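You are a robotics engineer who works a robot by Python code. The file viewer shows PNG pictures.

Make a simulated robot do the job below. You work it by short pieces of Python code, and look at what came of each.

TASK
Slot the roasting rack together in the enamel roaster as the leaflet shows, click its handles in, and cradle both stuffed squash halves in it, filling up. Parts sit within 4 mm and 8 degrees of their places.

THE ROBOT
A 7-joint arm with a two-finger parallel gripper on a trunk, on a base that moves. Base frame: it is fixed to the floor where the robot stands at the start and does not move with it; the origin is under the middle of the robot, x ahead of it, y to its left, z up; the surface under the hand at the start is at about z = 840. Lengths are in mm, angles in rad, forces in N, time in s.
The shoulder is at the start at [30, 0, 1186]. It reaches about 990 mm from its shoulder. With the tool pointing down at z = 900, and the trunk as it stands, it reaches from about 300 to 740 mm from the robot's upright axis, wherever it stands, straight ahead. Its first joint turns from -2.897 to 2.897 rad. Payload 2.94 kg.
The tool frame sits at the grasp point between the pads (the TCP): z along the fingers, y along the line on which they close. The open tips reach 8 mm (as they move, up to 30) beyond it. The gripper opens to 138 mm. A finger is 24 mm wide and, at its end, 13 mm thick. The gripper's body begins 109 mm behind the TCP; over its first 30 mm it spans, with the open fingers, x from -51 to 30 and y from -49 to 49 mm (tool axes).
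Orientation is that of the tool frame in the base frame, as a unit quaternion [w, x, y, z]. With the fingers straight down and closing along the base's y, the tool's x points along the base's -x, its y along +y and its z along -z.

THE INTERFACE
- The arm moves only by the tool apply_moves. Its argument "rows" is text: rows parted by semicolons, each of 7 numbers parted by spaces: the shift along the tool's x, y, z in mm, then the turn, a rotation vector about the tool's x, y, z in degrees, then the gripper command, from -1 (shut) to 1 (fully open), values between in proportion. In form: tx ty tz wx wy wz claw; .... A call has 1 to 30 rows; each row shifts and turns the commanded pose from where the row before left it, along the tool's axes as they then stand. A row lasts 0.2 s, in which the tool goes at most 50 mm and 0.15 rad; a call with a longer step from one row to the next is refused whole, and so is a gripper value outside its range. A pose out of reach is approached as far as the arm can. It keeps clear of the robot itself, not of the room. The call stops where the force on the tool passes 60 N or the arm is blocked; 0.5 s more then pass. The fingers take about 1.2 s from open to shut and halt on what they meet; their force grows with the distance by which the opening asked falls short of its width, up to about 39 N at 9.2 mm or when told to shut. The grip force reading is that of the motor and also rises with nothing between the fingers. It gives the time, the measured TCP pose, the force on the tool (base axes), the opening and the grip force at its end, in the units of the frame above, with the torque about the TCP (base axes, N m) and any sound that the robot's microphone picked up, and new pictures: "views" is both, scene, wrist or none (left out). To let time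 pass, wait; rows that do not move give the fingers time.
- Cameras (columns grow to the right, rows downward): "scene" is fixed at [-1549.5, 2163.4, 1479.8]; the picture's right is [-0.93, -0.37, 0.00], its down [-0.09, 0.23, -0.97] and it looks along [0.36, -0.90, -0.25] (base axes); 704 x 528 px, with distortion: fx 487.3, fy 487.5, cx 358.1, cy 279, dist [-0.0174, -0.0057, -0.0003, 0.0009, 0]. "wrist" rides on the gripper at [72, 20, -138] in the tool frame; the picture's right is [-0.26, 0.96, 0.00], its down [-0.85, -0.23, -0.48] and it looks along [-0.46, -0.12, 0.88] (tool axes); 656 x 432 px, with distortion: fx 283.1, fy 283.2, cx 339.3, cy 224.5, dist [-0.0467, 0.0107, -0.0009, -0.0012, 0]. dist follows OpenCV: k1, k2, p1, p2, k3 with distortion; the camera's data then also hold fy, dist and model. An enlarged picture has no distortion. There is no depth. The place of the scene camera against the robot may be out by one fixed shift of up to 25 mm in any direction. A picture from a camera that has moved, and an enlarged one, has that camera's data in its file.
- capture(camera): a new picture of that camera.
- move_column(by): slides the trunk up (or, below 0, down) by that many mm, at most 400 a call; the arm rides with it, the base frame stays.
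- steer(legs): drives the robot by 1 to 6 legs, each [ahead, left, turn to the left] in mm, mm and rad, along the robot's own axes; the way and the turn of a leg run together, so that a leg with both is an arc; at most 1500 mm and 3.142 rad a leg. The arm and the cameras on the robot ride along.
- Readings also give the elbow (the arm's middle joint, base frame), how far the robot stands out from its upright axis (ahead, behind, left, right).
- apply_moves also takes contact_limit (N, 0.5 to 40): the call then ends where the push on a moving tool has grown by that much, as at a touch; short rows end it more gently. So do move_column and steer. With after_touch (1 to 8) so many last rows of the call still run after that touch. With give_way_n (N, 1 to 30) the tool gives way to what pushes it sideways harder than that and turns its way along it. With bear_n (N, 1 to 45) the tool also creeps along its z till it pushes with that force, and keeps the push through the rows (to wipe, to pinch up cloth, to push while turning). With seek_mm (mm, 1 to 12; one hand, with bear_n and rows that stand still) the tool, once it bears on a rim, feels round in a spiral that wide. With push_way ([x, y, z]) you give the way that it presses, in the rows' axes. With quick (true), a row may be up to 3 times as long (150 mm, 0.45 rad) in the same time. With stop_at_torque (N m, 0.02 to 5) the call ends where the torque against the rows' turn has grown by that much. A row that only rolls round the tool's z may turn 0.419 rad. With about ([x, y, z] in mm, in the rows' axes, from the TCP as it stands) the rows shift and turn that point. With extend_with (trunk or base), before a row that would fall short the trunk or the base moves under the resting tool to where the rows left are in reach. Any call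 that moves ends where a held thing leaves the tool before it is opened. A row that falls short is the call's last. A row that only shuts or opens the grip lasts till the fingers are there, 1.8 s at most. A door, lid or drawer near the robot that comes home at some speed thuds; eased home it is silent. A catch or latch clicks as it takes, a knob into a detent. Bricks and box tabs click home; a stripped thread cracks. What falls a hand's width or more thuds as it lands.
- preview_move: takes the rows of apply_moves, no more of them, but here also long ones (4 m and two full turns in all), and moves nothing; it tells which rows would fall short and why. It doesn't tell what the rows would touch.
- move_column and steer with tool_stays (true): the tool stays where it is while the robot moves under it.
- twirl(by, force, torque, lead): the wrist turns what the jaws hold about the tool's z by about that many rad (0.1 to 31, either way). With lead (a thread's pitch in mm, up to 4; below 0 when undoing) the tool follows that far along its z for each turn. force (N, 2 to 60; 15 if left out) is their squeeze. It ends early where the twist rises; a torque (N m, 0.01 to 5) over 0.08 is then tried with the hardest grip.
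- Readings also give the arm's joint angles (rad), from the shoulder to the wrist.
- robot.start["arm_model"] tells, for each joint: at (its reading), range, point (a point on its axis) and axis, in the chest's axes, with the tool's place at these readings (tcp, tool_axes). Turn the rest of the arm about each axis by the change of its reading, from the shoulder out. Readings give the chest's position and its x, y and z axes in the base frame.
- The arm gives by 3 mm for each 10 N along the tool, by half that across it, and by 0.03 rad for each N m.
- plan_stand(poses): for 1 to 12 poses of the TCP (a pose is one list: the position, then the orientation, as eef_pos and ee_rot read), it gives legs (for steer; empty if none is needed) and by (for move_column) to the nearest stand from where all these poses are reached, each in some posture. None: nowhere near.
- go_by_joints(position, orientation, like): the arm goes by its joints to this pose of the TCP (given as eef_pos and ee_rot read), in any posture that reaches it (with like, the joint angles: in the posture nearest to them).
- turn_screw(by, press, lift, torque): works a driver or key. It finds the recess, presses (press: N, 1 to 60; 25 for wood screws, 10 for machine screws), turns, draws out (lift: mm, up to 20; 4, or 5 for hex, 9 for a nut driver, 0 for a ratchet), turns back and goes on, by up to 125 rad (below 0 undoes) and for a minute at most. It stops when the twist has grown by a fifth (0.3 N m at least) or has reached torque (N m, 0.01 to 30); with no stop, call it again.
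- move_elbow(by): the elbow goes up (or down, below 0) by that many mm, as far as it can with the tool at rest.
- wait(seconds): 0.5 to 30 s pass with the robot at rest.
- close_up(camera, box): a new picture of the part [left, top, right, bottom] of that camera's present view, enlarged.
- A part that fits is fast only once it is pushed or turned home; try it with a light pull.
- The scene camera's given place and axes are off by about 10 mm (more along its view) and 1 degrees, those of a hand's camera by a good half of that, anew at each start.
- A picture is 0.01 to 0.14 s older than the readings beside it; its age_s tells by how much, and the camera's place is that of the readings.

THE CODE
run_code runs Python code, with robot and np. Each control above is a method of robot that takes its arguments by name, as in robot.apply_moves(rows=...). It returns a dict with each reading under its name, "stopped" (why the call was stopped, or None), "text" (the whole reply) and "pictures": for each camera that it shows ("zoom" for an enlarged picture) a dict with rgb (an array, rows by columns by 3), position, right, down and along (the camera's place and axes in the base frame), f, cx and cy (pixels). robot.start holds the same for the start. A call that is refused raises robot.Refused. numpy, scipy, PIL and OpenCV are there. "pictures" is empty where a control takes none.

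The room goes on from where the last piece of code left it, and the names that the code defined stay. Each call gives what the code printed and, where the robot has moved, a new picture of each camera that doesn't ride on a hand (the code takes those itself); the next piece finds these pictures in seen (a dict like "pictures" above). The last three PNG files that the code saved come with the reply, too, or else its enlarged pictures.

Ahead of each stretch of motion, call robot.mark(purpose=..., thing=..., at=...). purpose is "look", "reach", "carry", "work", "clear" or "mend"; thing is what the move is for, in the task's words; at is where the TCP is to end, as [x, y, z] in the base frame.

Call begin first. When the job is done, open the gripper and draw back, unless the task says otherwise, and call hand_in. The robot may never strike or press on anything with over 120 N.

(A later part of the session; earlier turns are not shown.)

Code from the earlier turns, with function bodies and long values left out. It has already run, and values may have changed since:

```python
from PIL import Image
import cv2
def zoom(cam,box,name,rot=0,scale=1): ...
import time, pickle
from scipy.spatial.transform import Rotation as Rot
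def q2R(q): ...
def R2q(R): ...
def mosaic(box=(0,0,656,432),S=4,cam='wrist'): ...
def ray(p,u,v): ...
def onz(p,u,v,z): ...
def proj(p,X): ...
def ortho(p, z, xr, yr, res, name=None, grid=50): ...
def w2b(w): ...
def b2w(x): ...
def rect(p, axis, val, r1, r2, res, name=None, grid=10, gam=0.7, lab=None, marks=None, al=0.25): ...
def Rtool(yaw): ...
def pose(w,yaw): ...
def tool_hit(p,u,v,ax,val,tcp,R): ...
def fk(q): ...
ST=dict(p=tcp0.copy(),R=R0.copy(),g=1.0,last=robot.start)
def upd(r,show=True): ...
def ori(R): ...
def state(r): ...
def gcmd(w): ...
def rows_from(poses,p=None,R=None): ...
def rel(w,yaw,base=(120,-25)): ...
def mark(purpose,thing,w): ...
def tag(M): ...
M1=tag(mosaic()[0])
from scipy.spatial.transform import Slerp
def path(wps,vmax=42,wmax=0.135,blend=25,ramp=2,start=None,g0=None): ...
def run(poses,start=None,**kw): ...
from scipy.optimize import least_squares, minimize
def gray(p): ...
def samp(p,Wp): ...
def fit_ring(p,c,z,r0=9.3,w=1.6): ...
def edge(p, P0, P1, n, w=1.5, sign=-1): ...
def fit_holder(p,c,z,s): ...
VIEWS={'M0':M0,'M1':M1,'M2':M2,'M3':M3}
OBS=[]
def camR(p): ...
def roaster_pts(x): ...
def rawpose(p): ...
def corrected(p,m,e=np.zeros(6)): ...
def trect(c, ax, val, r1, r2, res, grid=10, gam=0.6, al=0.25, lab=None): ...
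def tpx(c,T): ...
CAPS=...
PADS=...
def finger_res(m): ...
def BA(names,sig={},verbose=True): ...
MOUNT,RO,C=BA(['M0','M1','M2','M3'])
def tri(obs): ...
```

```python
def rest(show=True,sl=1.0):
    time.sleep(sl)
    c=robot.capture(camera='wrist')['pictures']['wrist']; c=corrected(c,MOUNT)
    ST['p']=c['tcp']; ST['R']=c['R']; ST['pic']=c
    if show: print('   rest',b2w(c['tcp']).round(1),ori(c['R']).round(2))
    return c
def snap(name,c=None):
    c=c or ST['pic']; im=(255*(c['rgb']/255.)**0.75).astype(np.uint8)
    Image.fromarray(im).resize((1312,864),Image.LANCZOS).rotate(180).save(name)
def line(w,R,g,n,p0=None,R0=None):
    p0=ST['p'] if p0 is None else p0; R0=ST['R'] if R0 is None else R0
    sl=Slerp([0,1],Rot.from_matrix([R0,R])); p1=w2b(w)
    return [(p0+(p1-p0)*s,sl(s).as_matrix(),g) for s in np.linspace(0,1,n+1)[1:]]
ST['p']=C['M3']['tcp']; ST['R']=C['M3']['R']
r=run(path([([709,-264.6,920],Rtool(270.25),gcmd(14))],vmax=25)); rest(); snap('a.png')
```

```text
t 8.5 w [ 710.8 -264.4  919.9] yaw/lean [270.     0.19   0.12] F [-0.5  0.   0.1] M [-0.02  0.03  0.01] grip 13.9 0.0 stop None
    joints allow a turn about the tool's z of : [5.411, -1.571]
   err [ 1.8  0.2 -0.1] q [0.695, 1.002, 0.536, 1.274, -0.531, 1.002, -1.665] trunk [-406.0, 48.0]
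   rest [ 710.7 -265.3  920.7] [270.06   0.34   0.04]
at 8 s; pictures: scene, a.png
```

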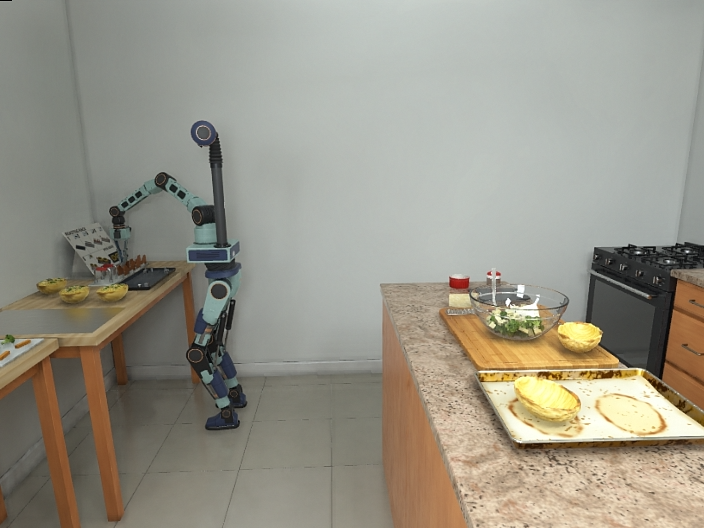

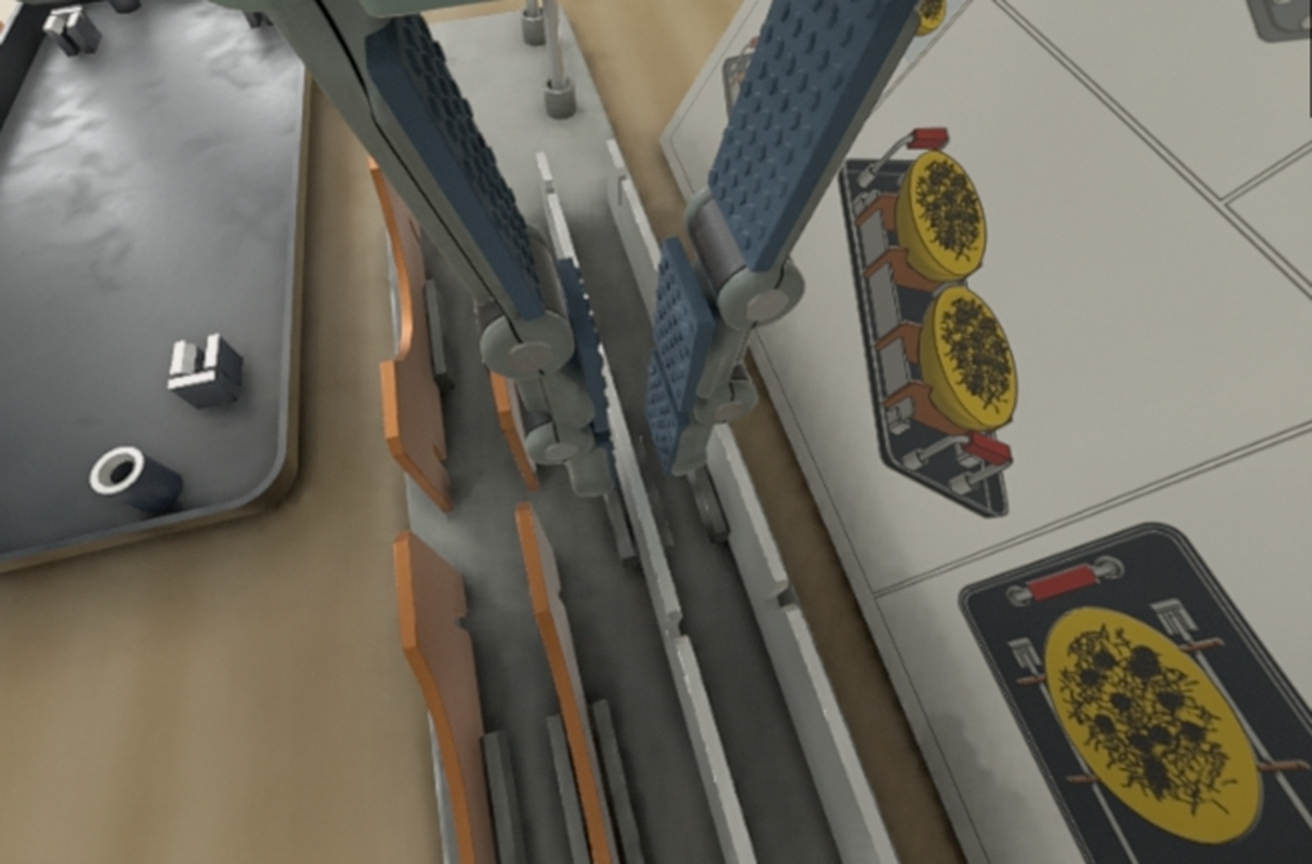

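```python
def view(box,S=4):
    M=mosaic(box,S)[0]; return corrected(M,MOUNT)
c=view((262,0,426,400))
print(b2w(c['tcp']))
Image.fromarray(np.vstack([trect(c,2,920.7-891,(-45,45),(-180,130),0.25,grid=10,lab=20,al=0.15)])).save('a.png')
```

```text
[ 710.66356717 -265.25058497  920.67799508]
at 8 s; pictures: a.png
```

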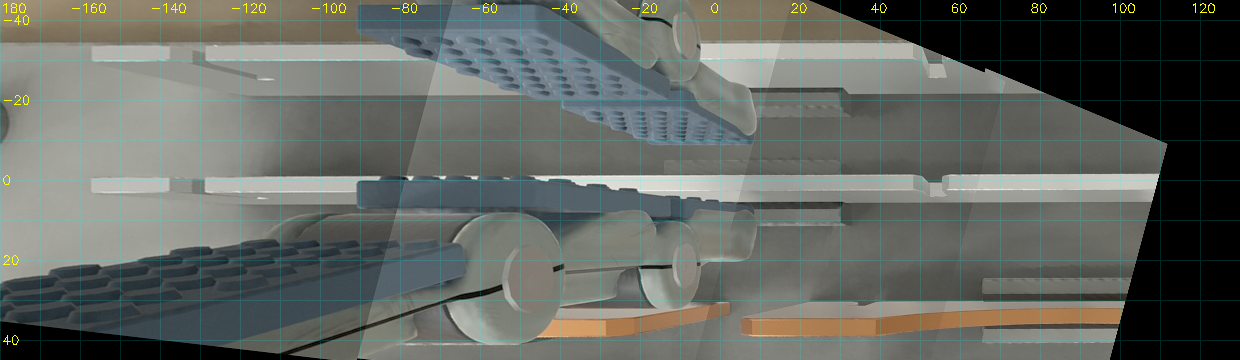

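```python
r=run(line([709.6,-265.2,890],Rtool(270.3),gcmd(14),3),contact_limit=6); rest()
if r['stopped'] is None:
    r=run([(ST['p'],ST['R'],-1)]); rest()
snap('a.png')
```

```text
t 10.3 w [ 709.8 -265.9  891.8] yaw/lean [270.09   0.19  -0.29] F [-0.1 -0.4 -0.1] M [-0.   -0.01  0.06] grip 13.9 0.1 stop None
    joints allow a turn about the tool's z of : [5.411, -1.571]
   err [ 0.2 -0.7  1.8] q [0.695, 1.049, 0.536, 1.279, -0.576, 0.96, -1.639] trunk [-406.0, 48.0]
   rest [ 708.5 -266.   891.3] [270.07   0.19  -0.33]
t 11.1 w [ 711.1 -266.1  891.9] yaw/lean [270.15  -0.23  -0.28] F [0.2 0.5 0.3] M [-0.   -0.01  0.  ] grip 4.0 36.8 stop None
    mean force : [0.12, -0.22, -0.03]
    joints allow a turn about the tool's z of : [5.411, -1.571]
   err [ 2.6 -0.2  0.6] q [0.689, 1.052, 0.536, 1.269, -0.574, 0.974, -1.639] trunk [-406.0, 48.0]
   rest [ 709.  -265.4  890.2] [270.21  -0.32  -0.28]
at 11 s; pictures: scene, a.png
```

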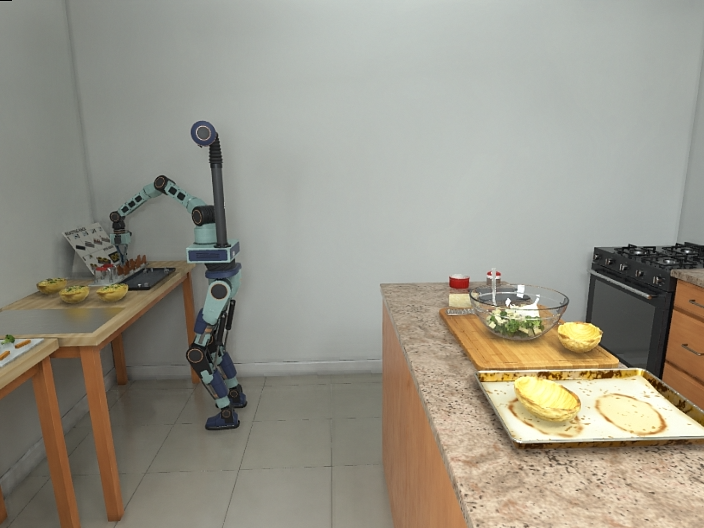

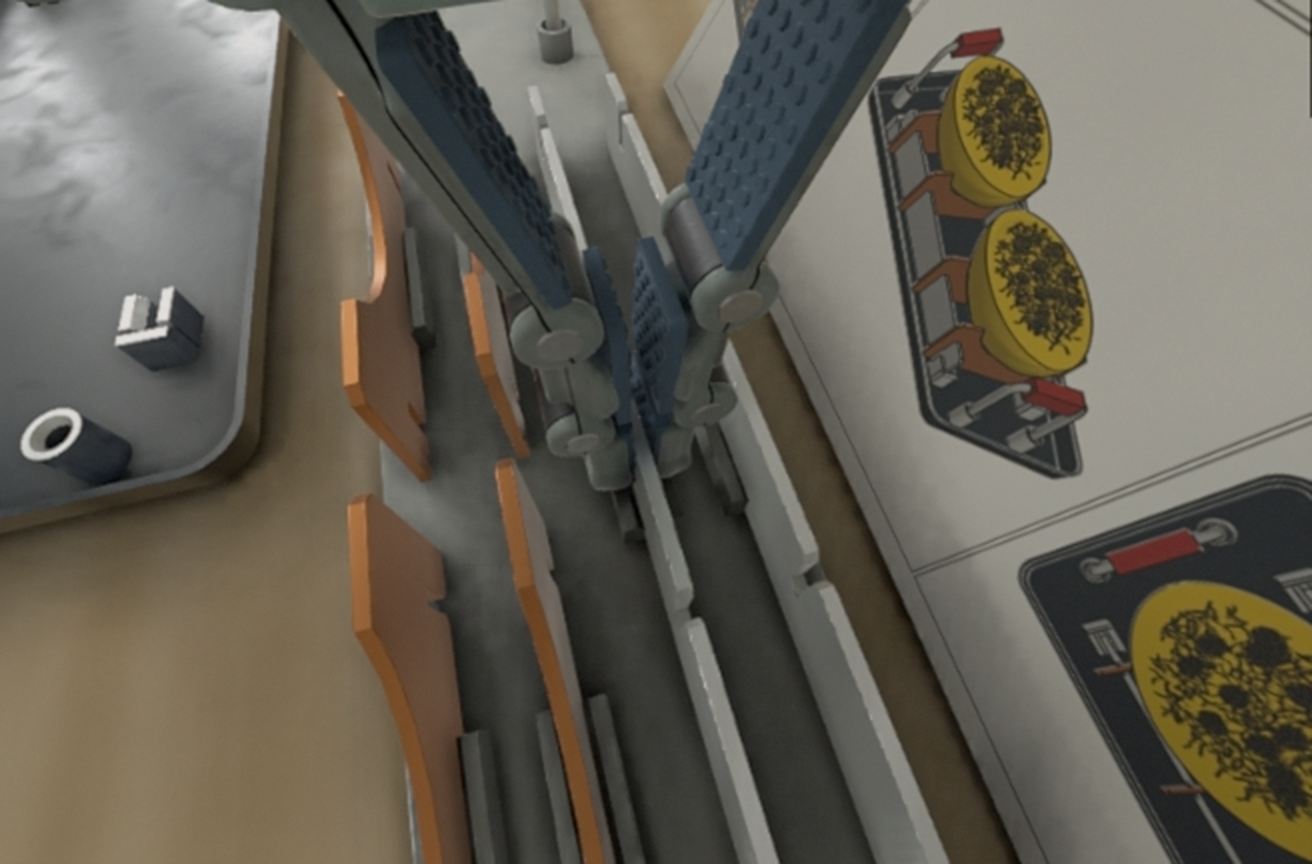

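```python
def rw(da,db,z):
    return np.r_[RO[:2]+Rot.from_rotvec([0,0,RO[2]]).as_matrix()[:2,:2]@[da,db],z]
YR=np.degrees(RO[2])
mark('carry','first rail of the roasting rack',rw(-60,0,886))
w0=b2w(ST['p'])
r=run(path([([w0[0],w0[1],975],Rtool(270.25),-1),([620,-220,978],Rtool(270),-1),(rw(-55,-15,950),Rtool(270+YR),-1),(rw(-60,0,916),Rtool(270+YR),-1)],vmax=38,blend=18,ramp=3)); rest(); snap('a.png')
M4=mosaic()[0]; VIEWS['M4']=M4; c=corrected(M4,MOUNT)
rect(c,'z',868.6,(380,600),(-240,220),0.35,'b.png',grid=20,marks=[b2w(v) for v in roaster_pts(RO).values()]);
Image.fromarray(np.vstack([trect(c,2,-0.3,(-25,25),(-180,100),0.2,grid=10,lab=20,al=0.15),trect(c,1,2,(-15,50),(-180,100),0.2,grid=10,lab=20,al=0.15)])).save('c.png')
```

```text
t 12.8 w [ 615.8 -214.3  975.9] yaw/lean [270.09   0.54  -0.2 ] F [-0.2  0.8  0.8] M [ 0.02 -0.04 -0.01] grip 0.1 30.9 stop stopped in row 7: the held thing left the tool; the commanded pose is now the measured one
    joints allow a turn about the tool's z of : [5.76, -1.92]
    stopped in row 7 : the held thing left the tool; the commanded pose is now the measured one
   err [ 185.4 -202.8   59.9] q [0.824, 0.668, 0.609, 1.752, -0.483, 0.864, -1.583] trunk [-405.0, 48.0]
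   rest [ 617.  -213.   976.4] [270.     0.63  -0.19]
at 13 s; pictures: scene, a.png, b.png, c.png
```

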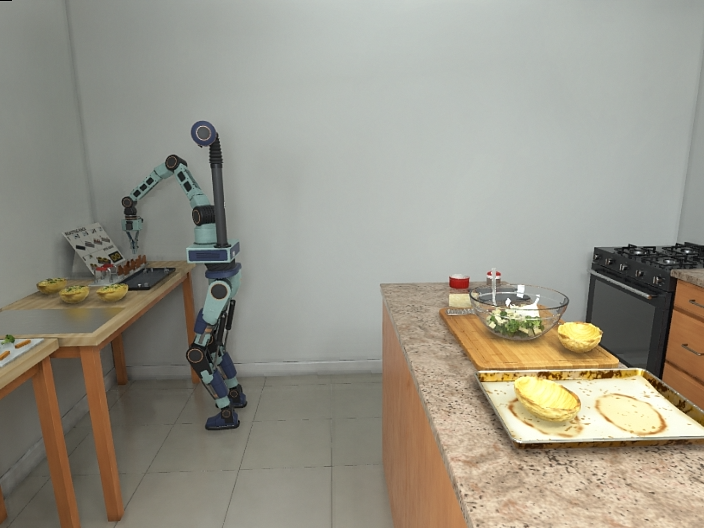

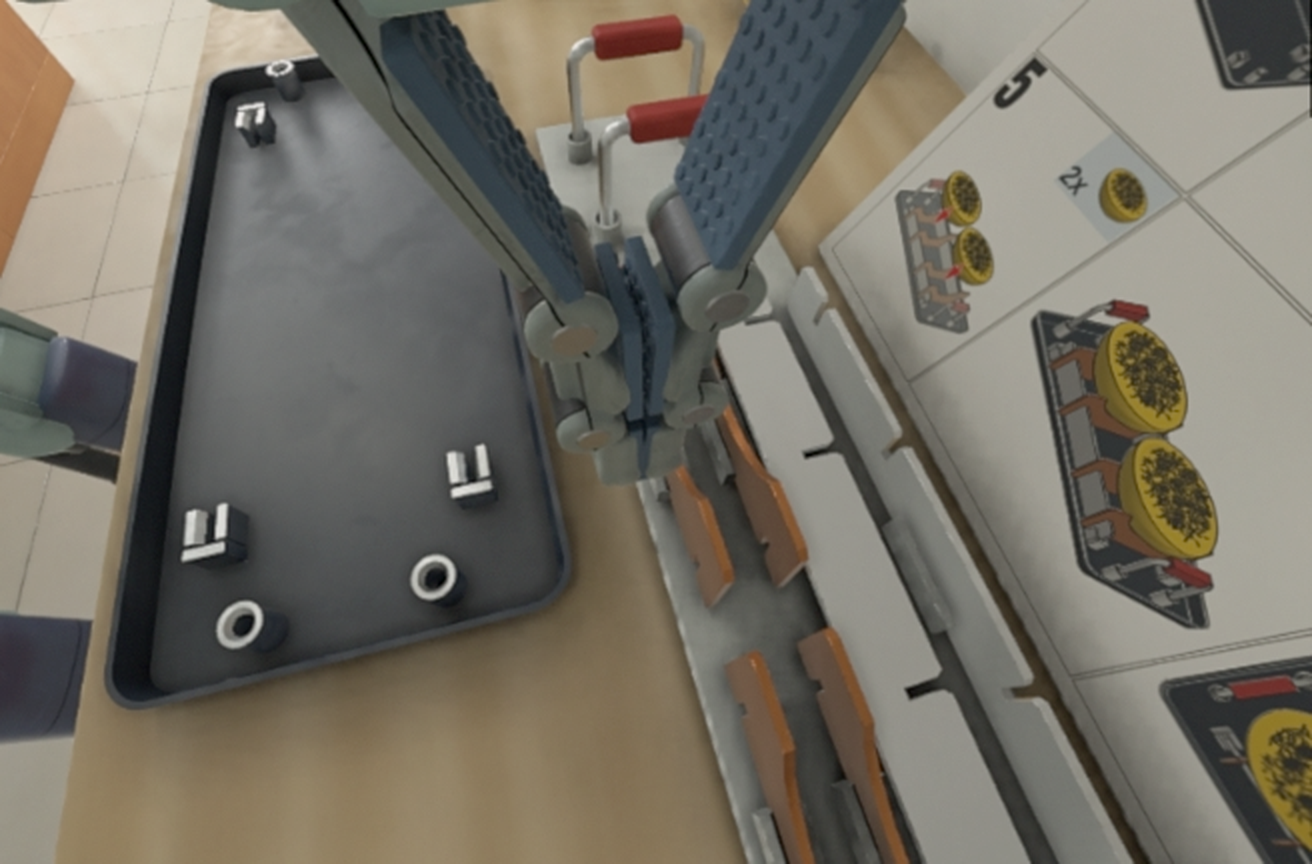

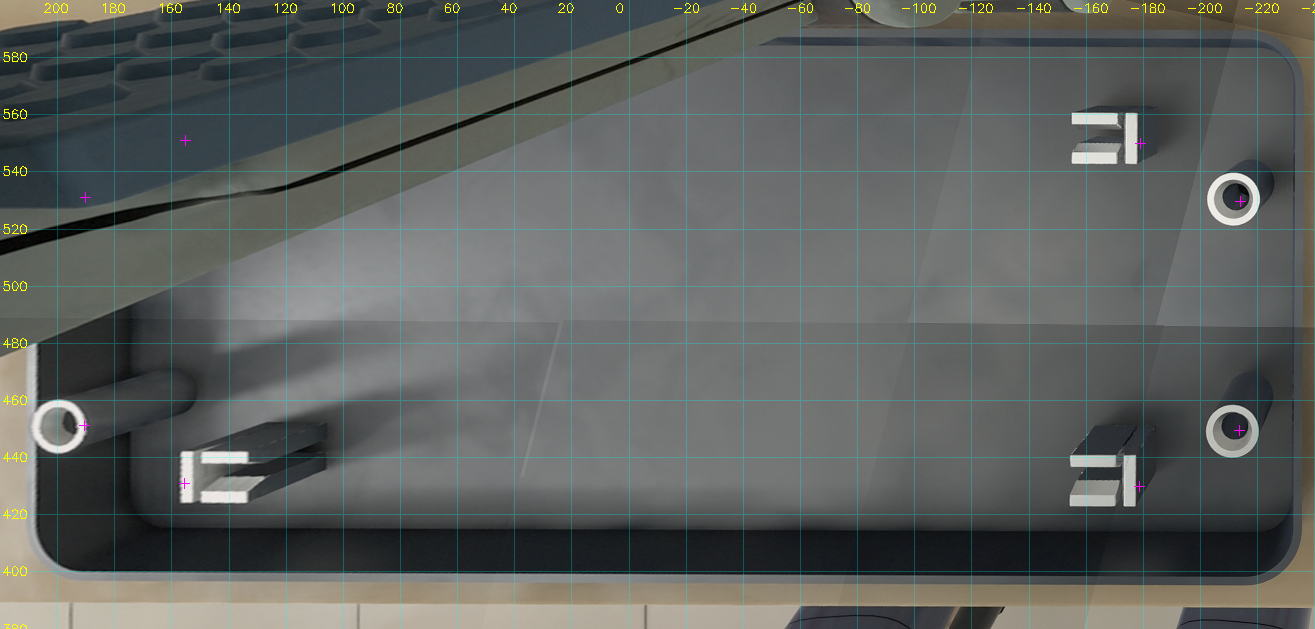

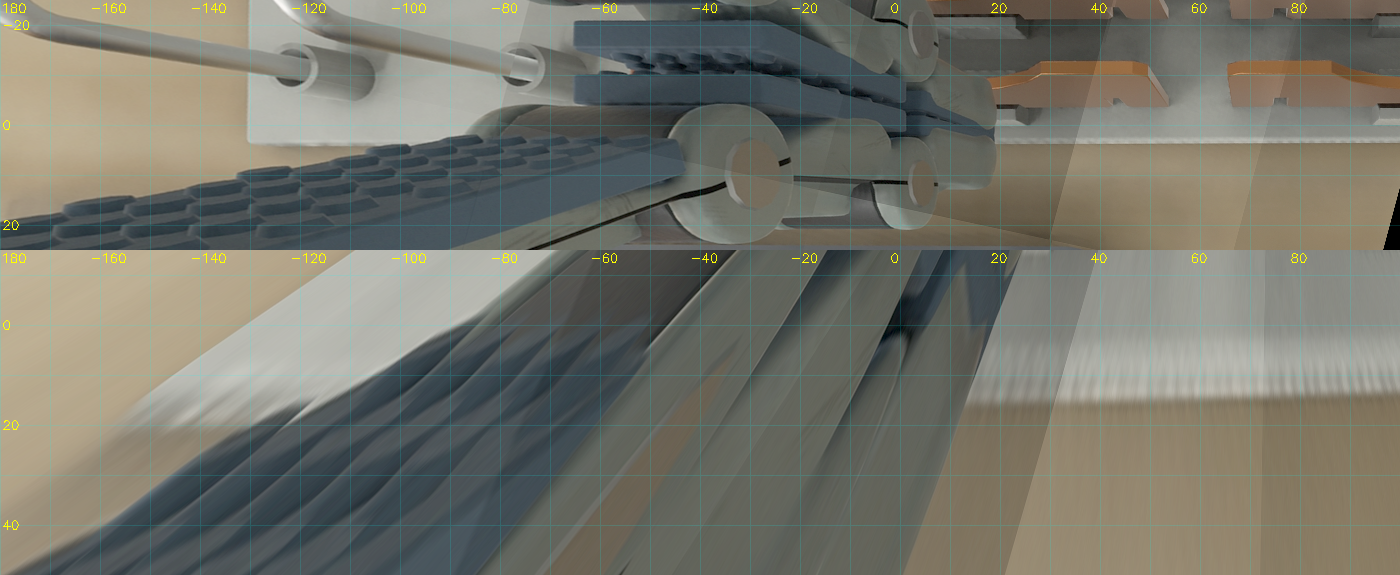

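```python
print(r['text'])
ps=path([([w0[0],w0[1],975],Rtool(270.25),-1),([620,-220,978],Rtool(270),-1),(rw(-55,-15,950),Rtool(270+YR),-1),(rw(-60,0,916),Rtool(270+YR),-1)],vmax=38,blend=18,ramp=3,start=(w2b(w0),Rtool(270)))
print(np.array([b2w(p[0]) for p in ps]).round(1))
Image.fromarray((255*(M4['rgb']/255.)**0.7).astype(np.uint8)).resize((1412,936),Image.LANCZOS).rotate(180).save('a.png')
zs2=zoom('scene',[90,240,180,300],'b.png',scale=1.9)
rect(c,'z',872,(620,790),(-440,-80),0.27,'c.png',grid=20,al=0.12);
```

```text
time: 12.8
eef_pos: [649.2, 60.4, 975.9]
ee_rot: [-0.003, 0.841, -0.54, 0.004]
contact_force: [-0.5, 0.7, 0.8]
moment: [0.04, -0.03, -0.01]
grip_width: 0.1
gripper_force: 30.9
joint angles: [0.824, 0.668, 0.609, 1.752, -0.483, 0.864, -1.583]
elbow: [377.6, -38.2, 1452.7]
joints allow a turn about the tool's z of: [5.76, -1.92]
trunk travel left (down, up): [-405.0, 48.0]
robot x, y, heading: [116.4, 26.4, 0.414]
stands out: [548.0, 283.0, 283.0, 283.0]
chest position: [115.1, 25.7, 1185.6]
chest axes: [[0.9151, 0.4033, 0.0005], [-0.4033, 0.9151, -0.0004], [-0.0006, 0.0002, 1.0]]
stopped in row 7: the held thing left the tool; the commanded pose is now the measured one
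[[ 709.  -265.4  899.7]
 [ 709.  -265.4  918.6]
 [ 709.  -265.4  946.9]
 [ 699.4 -260.5  974.2]
 [ 666.8 -243.8  976.4]
 [ 633.2 -226.6  977.5]
 [ 604.2 -203.4  975.6]
 [ 578.2 -176.2  971.7]
 [ 552.3 -149.   967.7]
 [ 526.3 -121.9  963.8]
 [ 500.4  -94.7  959.9]
 [ 474.5  -67.5  955.9]
 [ 448.5  -40.3  952. ]
 [ 434.8  -23.2  940.7]
 [ 431.6  -15.3  924.6]
 [ 430.4  -11.5  916. ]]
at 13 s; pictures: a.png, b.png, c.png
```

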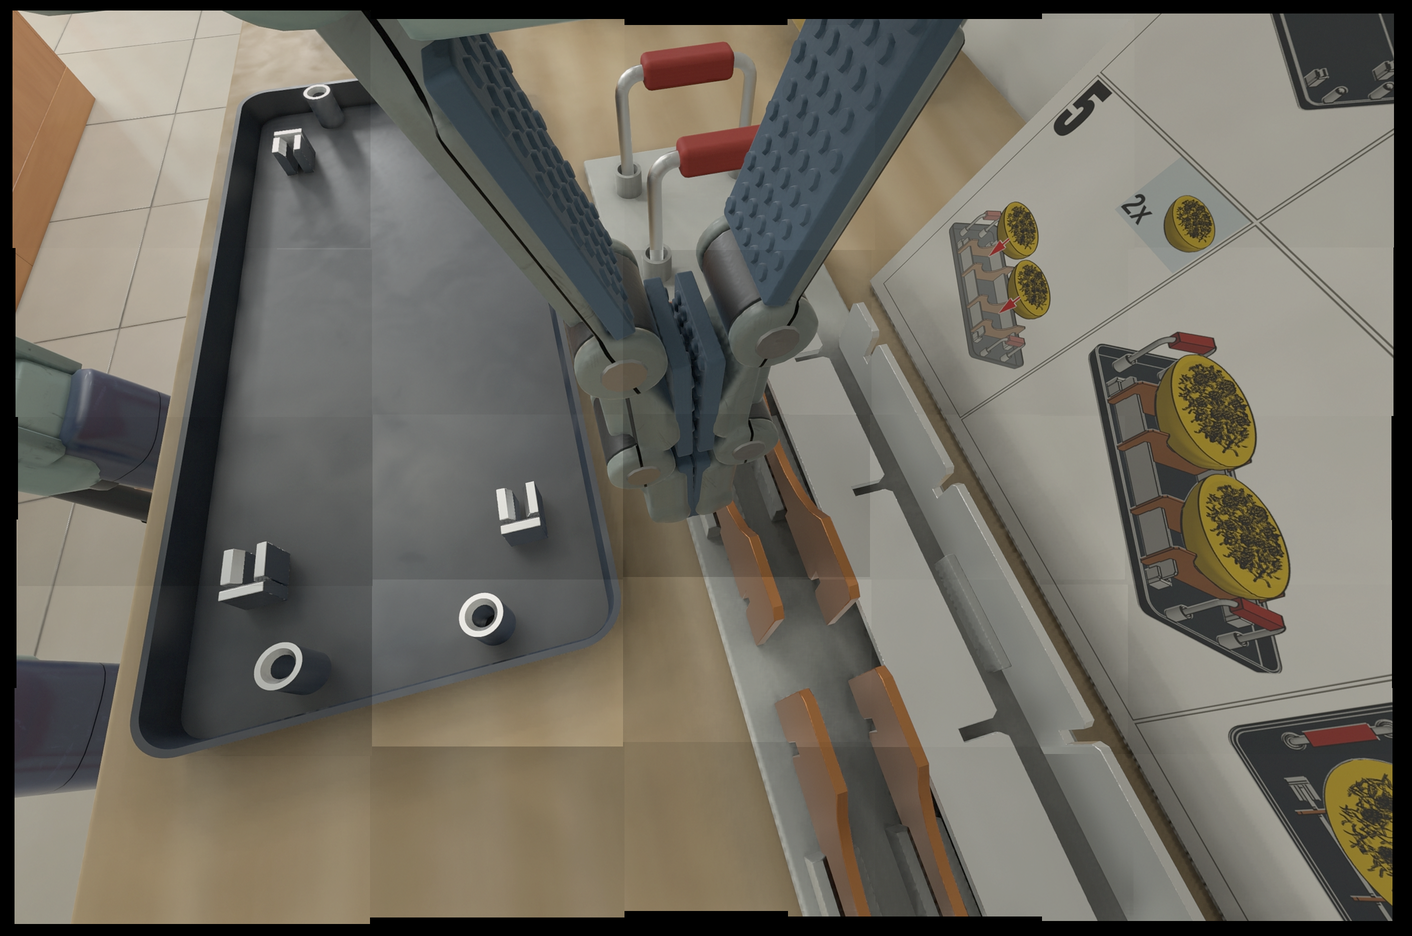

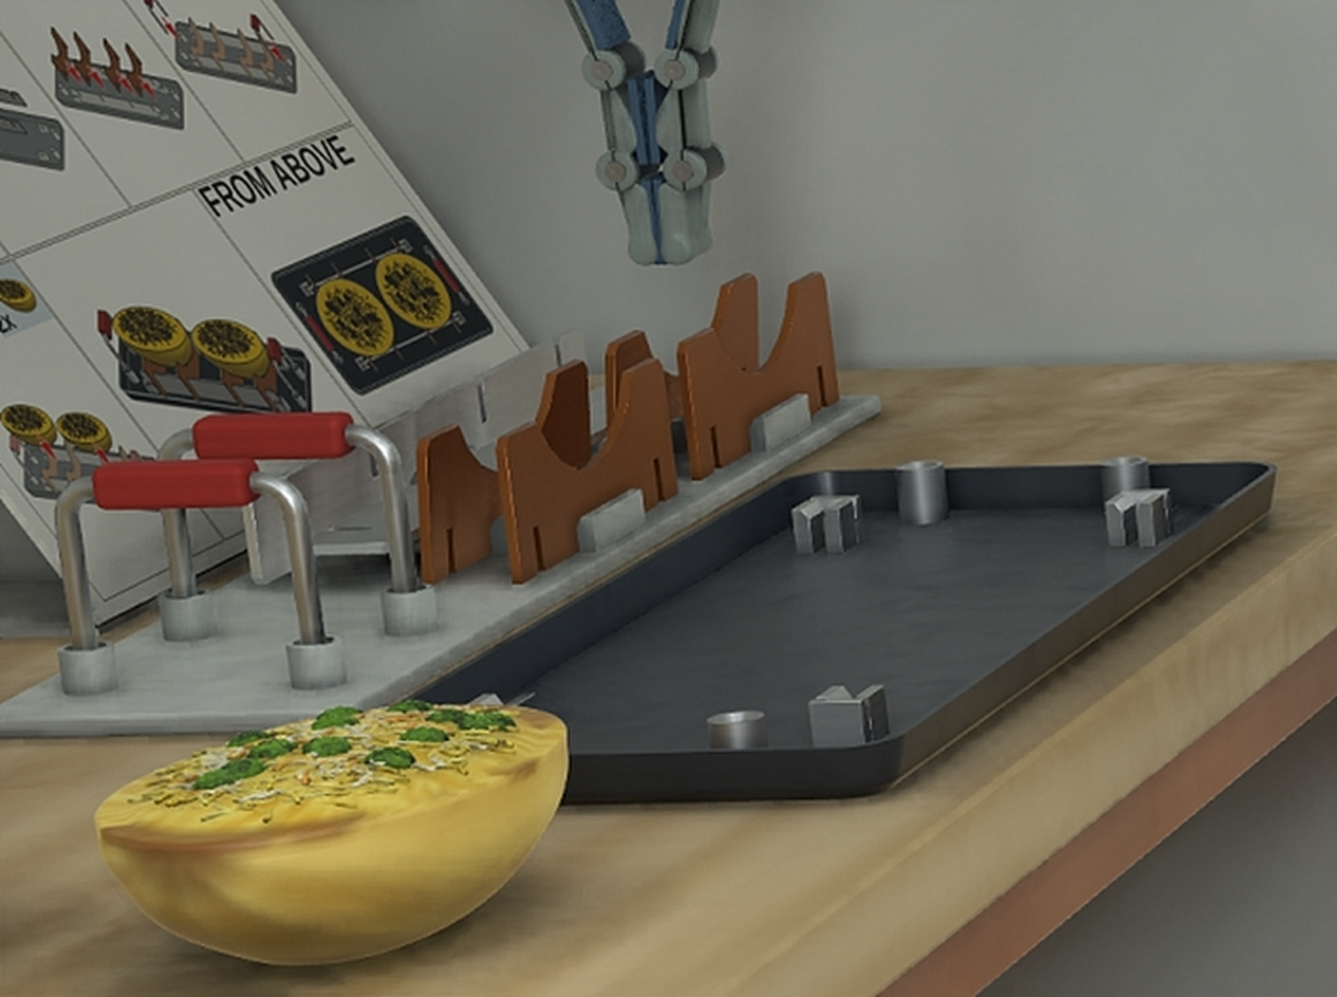

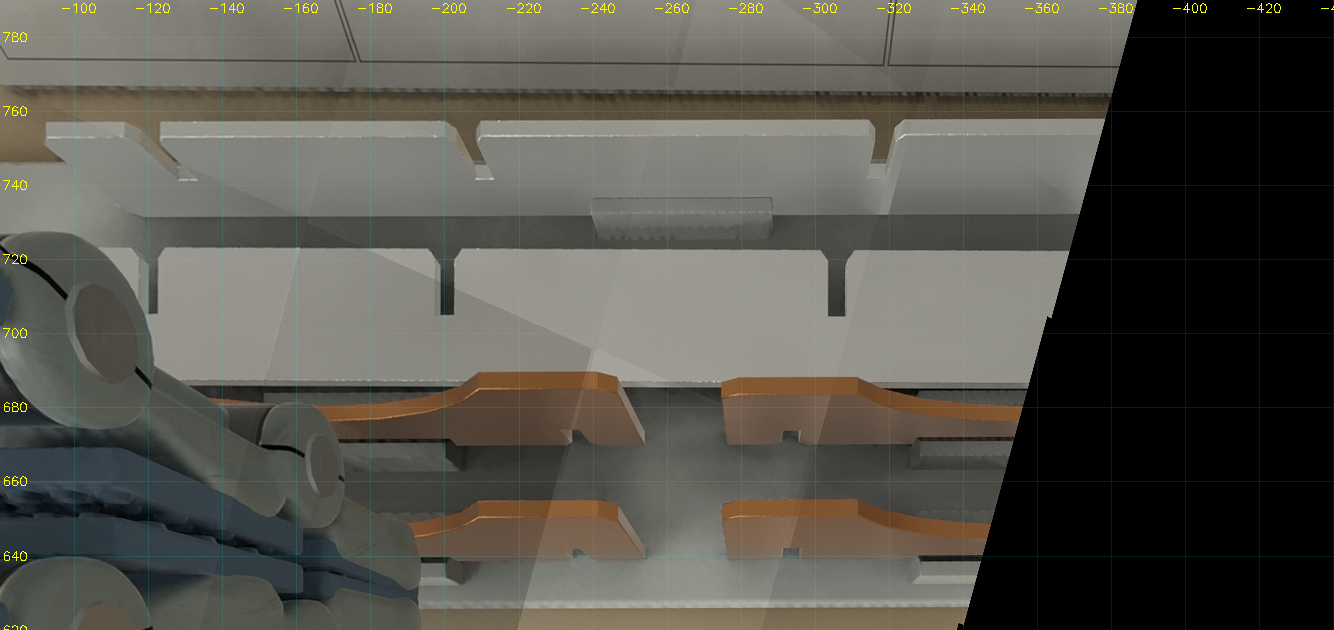

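```python
Image.fromarray(trect(c,0,13,(-75,35),(-50,50),0.14)).save('c.png')
mark('reach','second rail of the roasting rack',[742.5,-264.6,893])
r=run(path([([725,-258,965],Rtool(270.25),gcmd(13)),([742.6,-264.6,922],Rtool(270.25),gcmd(13))],vmax=35)); rest()
M5=mosaic((164,0,492,432))[0]; c=corrected(M5,MOUNT)
Image.fromarray((255*(M5['rgb'][:,700:2150]/255.)**0.7).astype(np.uint8)).resize((870,1123),Image.LANCZOS).rotate(180).save('a.png')
Image.fromarray(np.vstack([rect(c,'z',891,(665,765),(-400,-80),0.25,grid=10,lab=20,al=0.12),rect(c,'z',871,(665,765),(-400,-80),0.25,grid=10,lab=20,al=0.12)])).save('b.png')
```

```text
t 14.7 w [ 742.6 -264.7  922.8] yaw/lean [270.15  -0.16   0.03] F [-0.6  0.1  0.1] M [-0.02 -0.02  0.  ] grip 13.2 0.1 stop None
    joints allow a turn about the tool's z of : [5.236, -1.396]
   err [ 0.  -0.1  0.8] q [0.63, 1.086, 0.532, 1.079, -0.529, 1.107, -1.689] trunk [-405.0, 48.0]
   rest [ 742.9 -265.2  922.9] [270.08  -0.27   0.04]
at 15 s; pictures: scene, c.png, a.png, b.png
```

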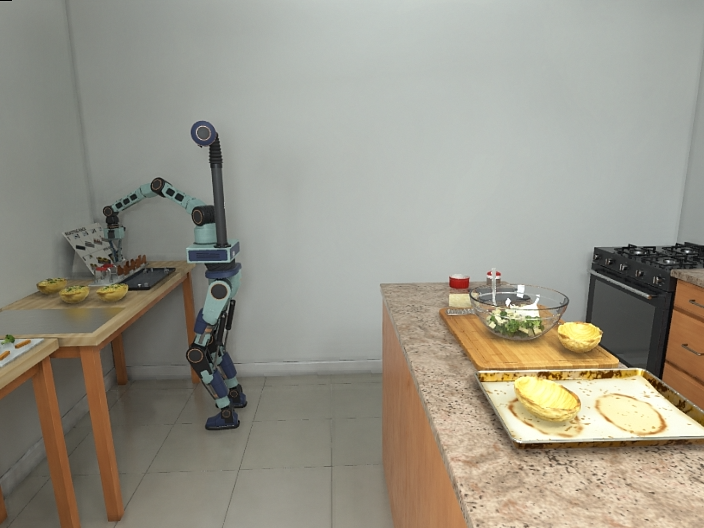

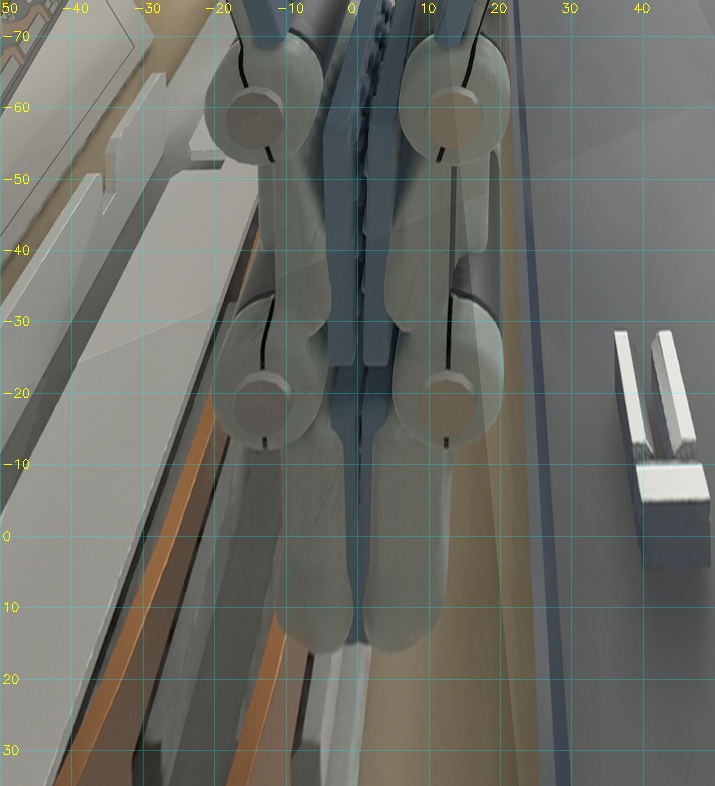

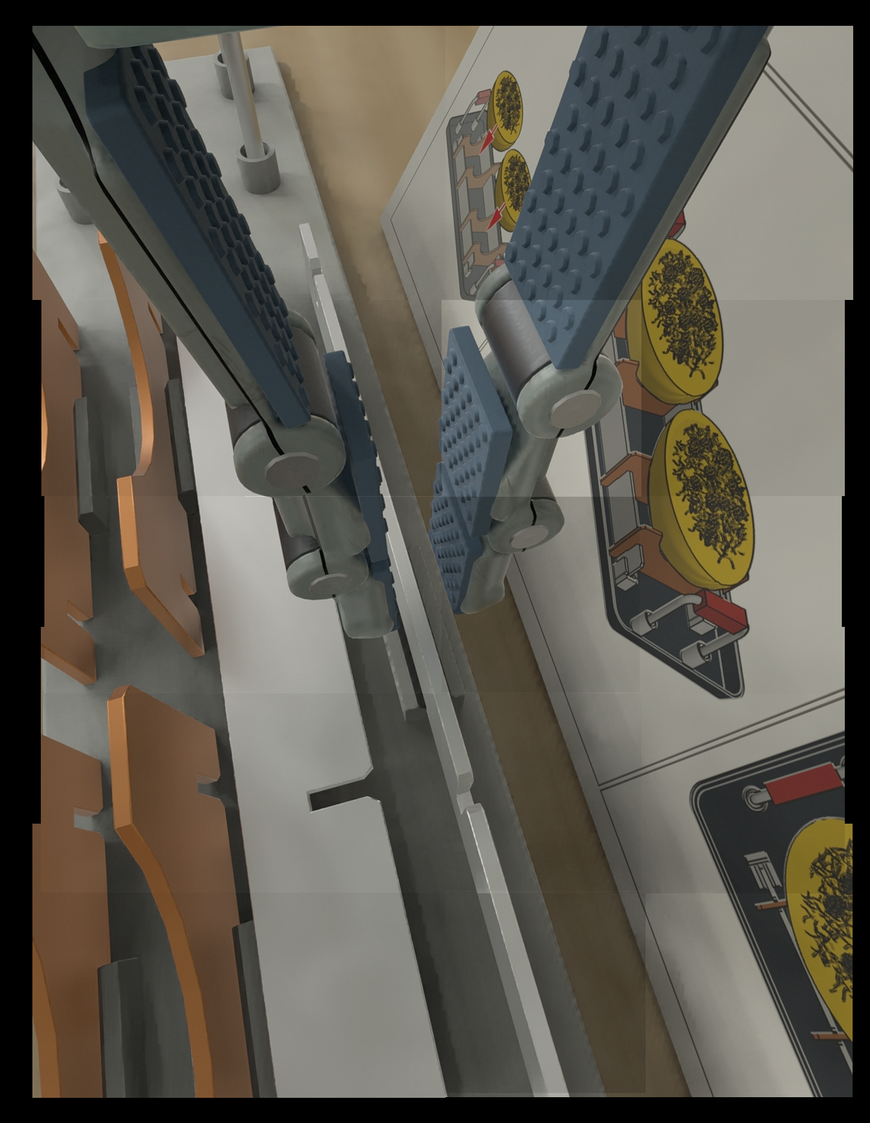

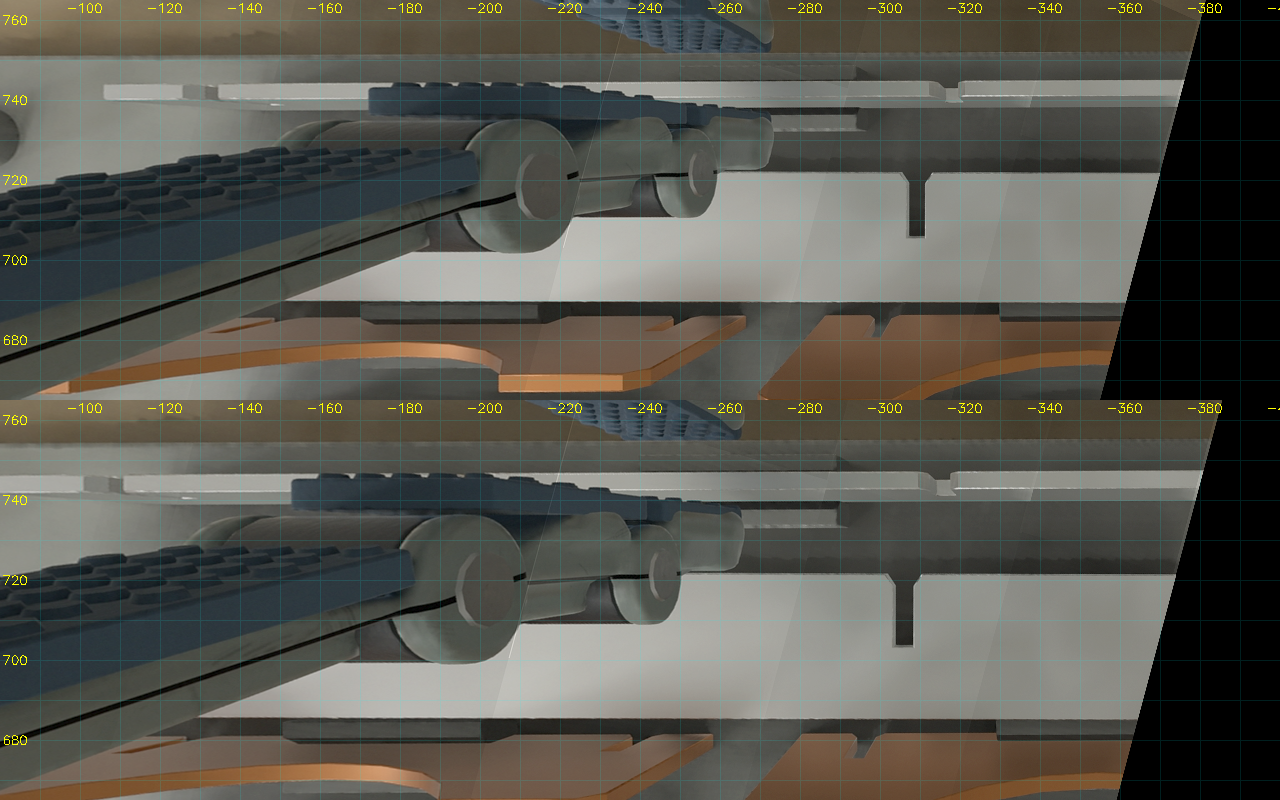

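```python
r=run(line([742.6,-264.4,890],Rtool(270.25),gcmd(13),3),contact_limit=6); rest()
def inhand(zt=-0.5):
    c=view((246,60,410,400))
    return c,trect(c,2,zt,(-22,22),(-180,100),0.2,grid=10,lab=20,al=0.15)
if r['stopped'] is None:
    r=run([(ST['p'],ST['R'],-1)]*2); rest()
    cA,i1=inhand()
    mark('carry','second rail of the roasting rack',rw(60,0,886))
    w0=b2w(ST['p'])
    r=run(line(w0+[0,0,8],ST['R'],-1,2)+[(w2b(w0+[0,0,8]),ST['R'],-1)]*4); rest()
    cB,i2=inhand()
    Image.fromarray(np.vstack([i1,i2])).save('a.png')
    Image.fromarray(np.hstack([trect(cA,0,12,(-75,35),(-40,40),0.14),trect(cB,0,12,(-75,35),(-40,40),0.14)])).save('b.png')
    zs3=zoom('scene',[90,240,180,300],'c.png',scale=1.9)
```

```text
t 16.3 w [ 741.4 -264.4  890.3] yaw/lean [270.57   0.16  -0.03] F [-1.4  0.5  2. ] M [ 0.02  0.05 -0.02] grip 13.2 0.1 stop None
    joints allow a turn about the tool's z of : [5.411, -1.396]
   err [-1.2  0.   0.3] q [0.628, 1.124, 0.517, 1.103, -0.543, 1.038, -1.686] trunk [-405.0, 48.0]
   rest [ 741.4 -263.8  889.8] [270.5    0.23  -0.03]
t 17.3 w [ 742.3 -263.4  889.9] yaw/lean [270.57   0.16  -0.03] F [-0.6  0.5  0.4] M [-0.01 -0.03 -0.01] grip 4.0 36.3 stop None
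    mean force : [0.15, -0.05, 0.73]
    joints allow a turn about the tool's z of : [5.411, -1.396]
   err [0.9 0.4 0.1] q [0.627, 1.126, 0.517, 1.103, -0.543, 1.037, -1.686] trunk [-405.0, 48.0]
   rest [ 742.  -264.6  889.6] [270.6    0.19  -0.01]
t 18.6 w [ 742.5 -264.9  896.7] yaw/lean [270.57   0.16  -0.03] F [-0.4 -0.9 -0.8] M [-0.01  0.04 -0.02] grip 4.0 37.1 stop None
    mean force : [0.03, 0.32, -1.24]
    joints allow a turn about the tool's z of : [5.411, -1.396]
   err [ 0.6 -0.2 -0.9] q [0.628, 1.114, 0.518, 1.103, -0.538, 1.049, -1.688] trunk [-405.0, 48.0]
   rest [ 742.7 -264.8  896.6] [270.59   0.15   0.01]
at 19 s; pictures: scene, a.png, b.png, c.png
```

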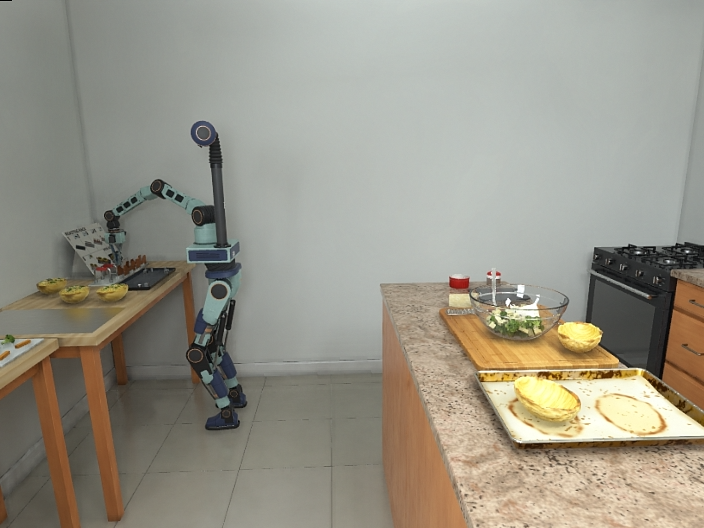

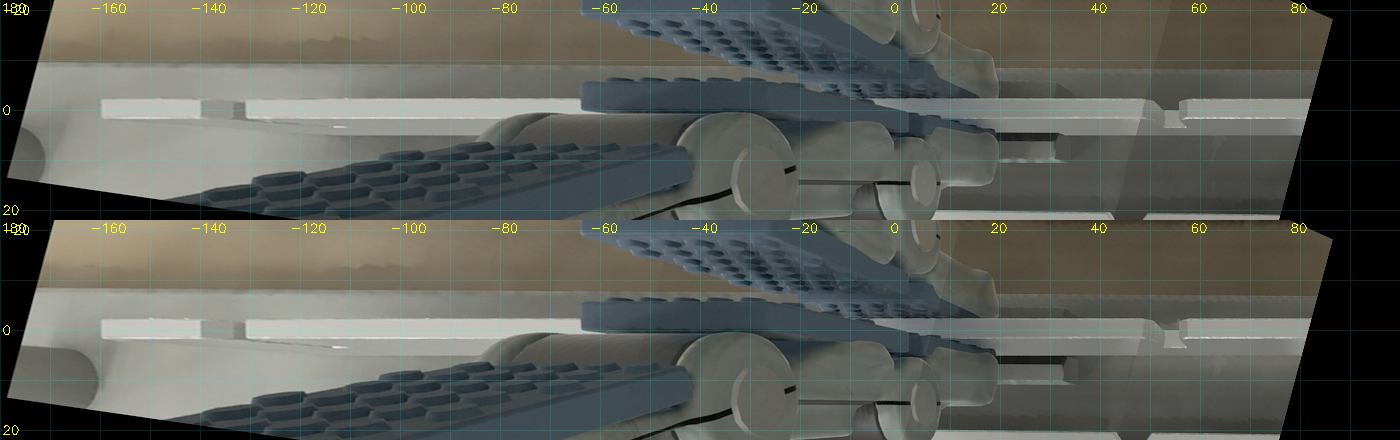

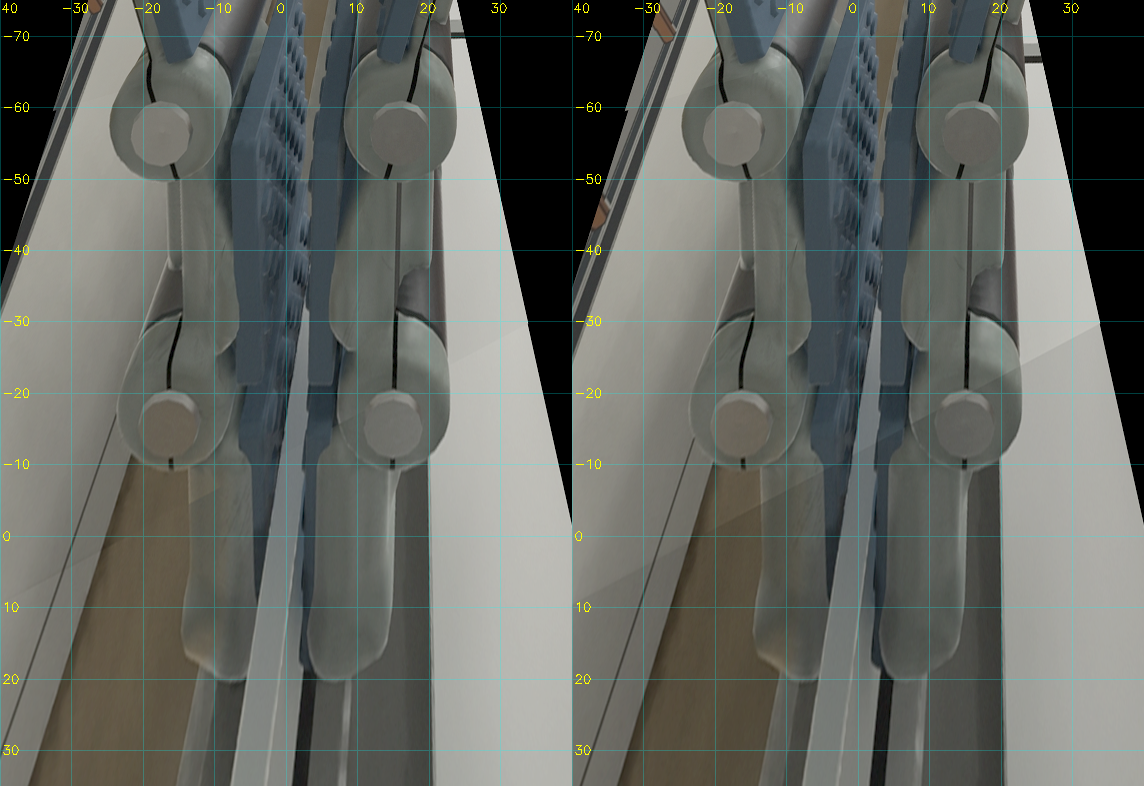

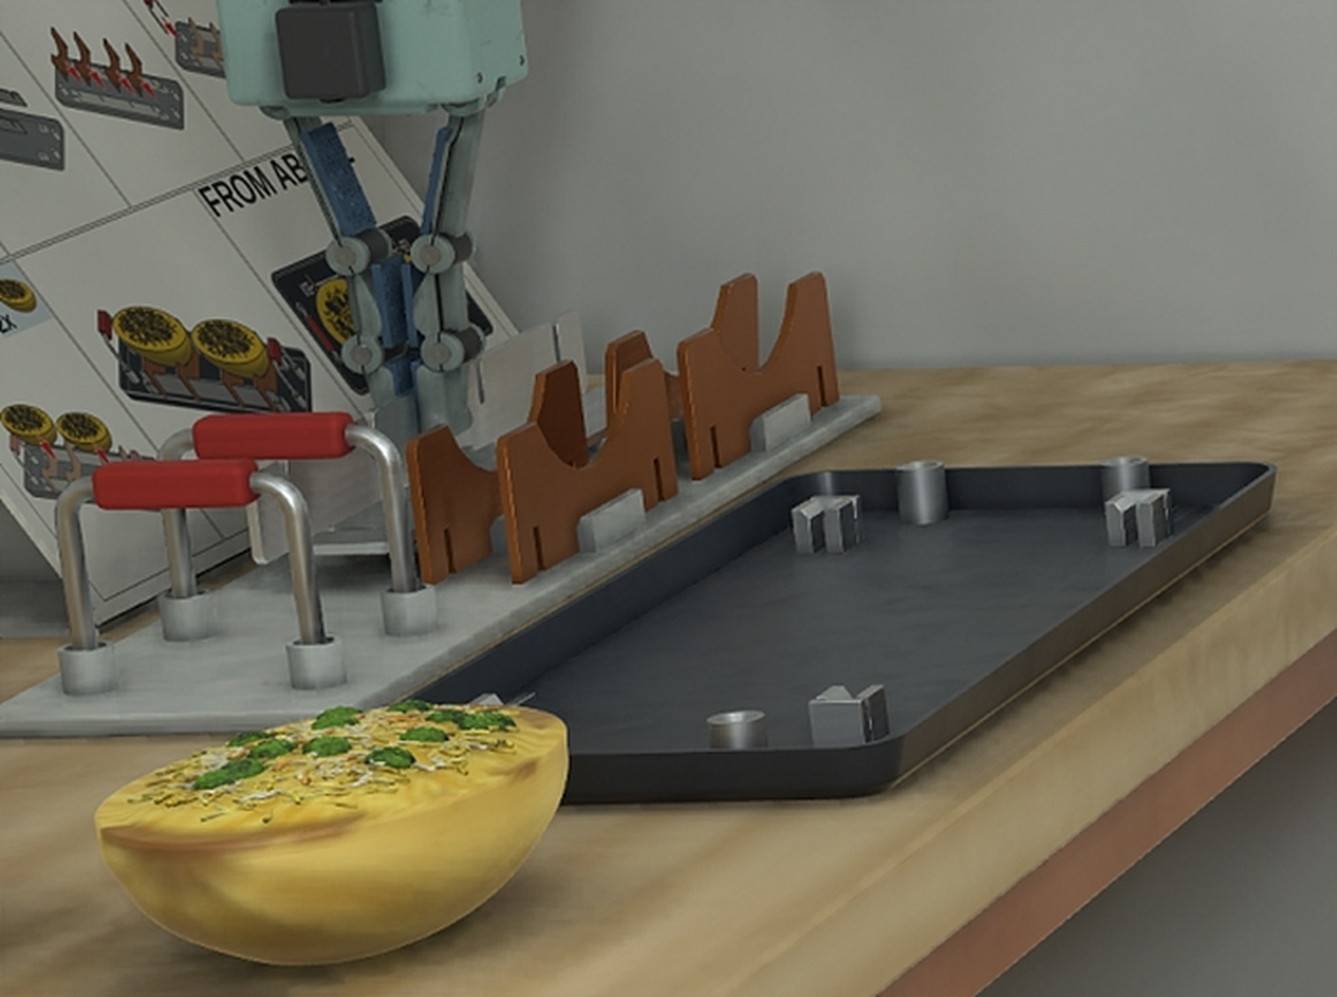

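```python
w0=b2w(ST['p'])
ps=path([([w0[0],w0[1],1000],Rtool(270.3),-1),([630,-200,1000],Rtool(270),-1),(rw(62,-10,965),Rtool(270+YR),-1),(rw(60,0,916),Rtool(270+YR),-1)],vmax=26,blend=18,ramp=3)
print(len(ps))
r=run(ps); rest(); snap('a.png')
M6=mosaic((164,0,492,432))[0]; c=corrected(M6,MOUNT)
rect(c,'z',868.6,(400,600),(-130,220),0.27,'b.png',grid=20,marks=[b2w(v) for v in roaster_pts(RO).values()]);
Image.fromarray(np.vstack([i2,trect(c,2,-0.5,(-22,22),(-180,100),0.2,grid=10,lab=20,al=0.15)])).save('c.png')
```

```text
22
t 23.5 w [550.7 -11.5 916.6] yaw/lean [269.58  -0.03   0.25] F [ 0.2  0.2 -1.2] M [ 0.01 -0.04  0.02] grip 4.0 36.2 stop None
    joints allow a turn about the tool's z of : [5.585, -2.443]
   err [0.3 0.4 0.6] q [0.417, 0.586, 0.541, 2.131, -0.553, 0.564, -1.049] trunk [-405.0, 48.0]
   rest [551.  -12.2 916.9] [269.55  -0.02   0.28]
at 23 s; pictures: scene, a.png, b.png, c.png
```

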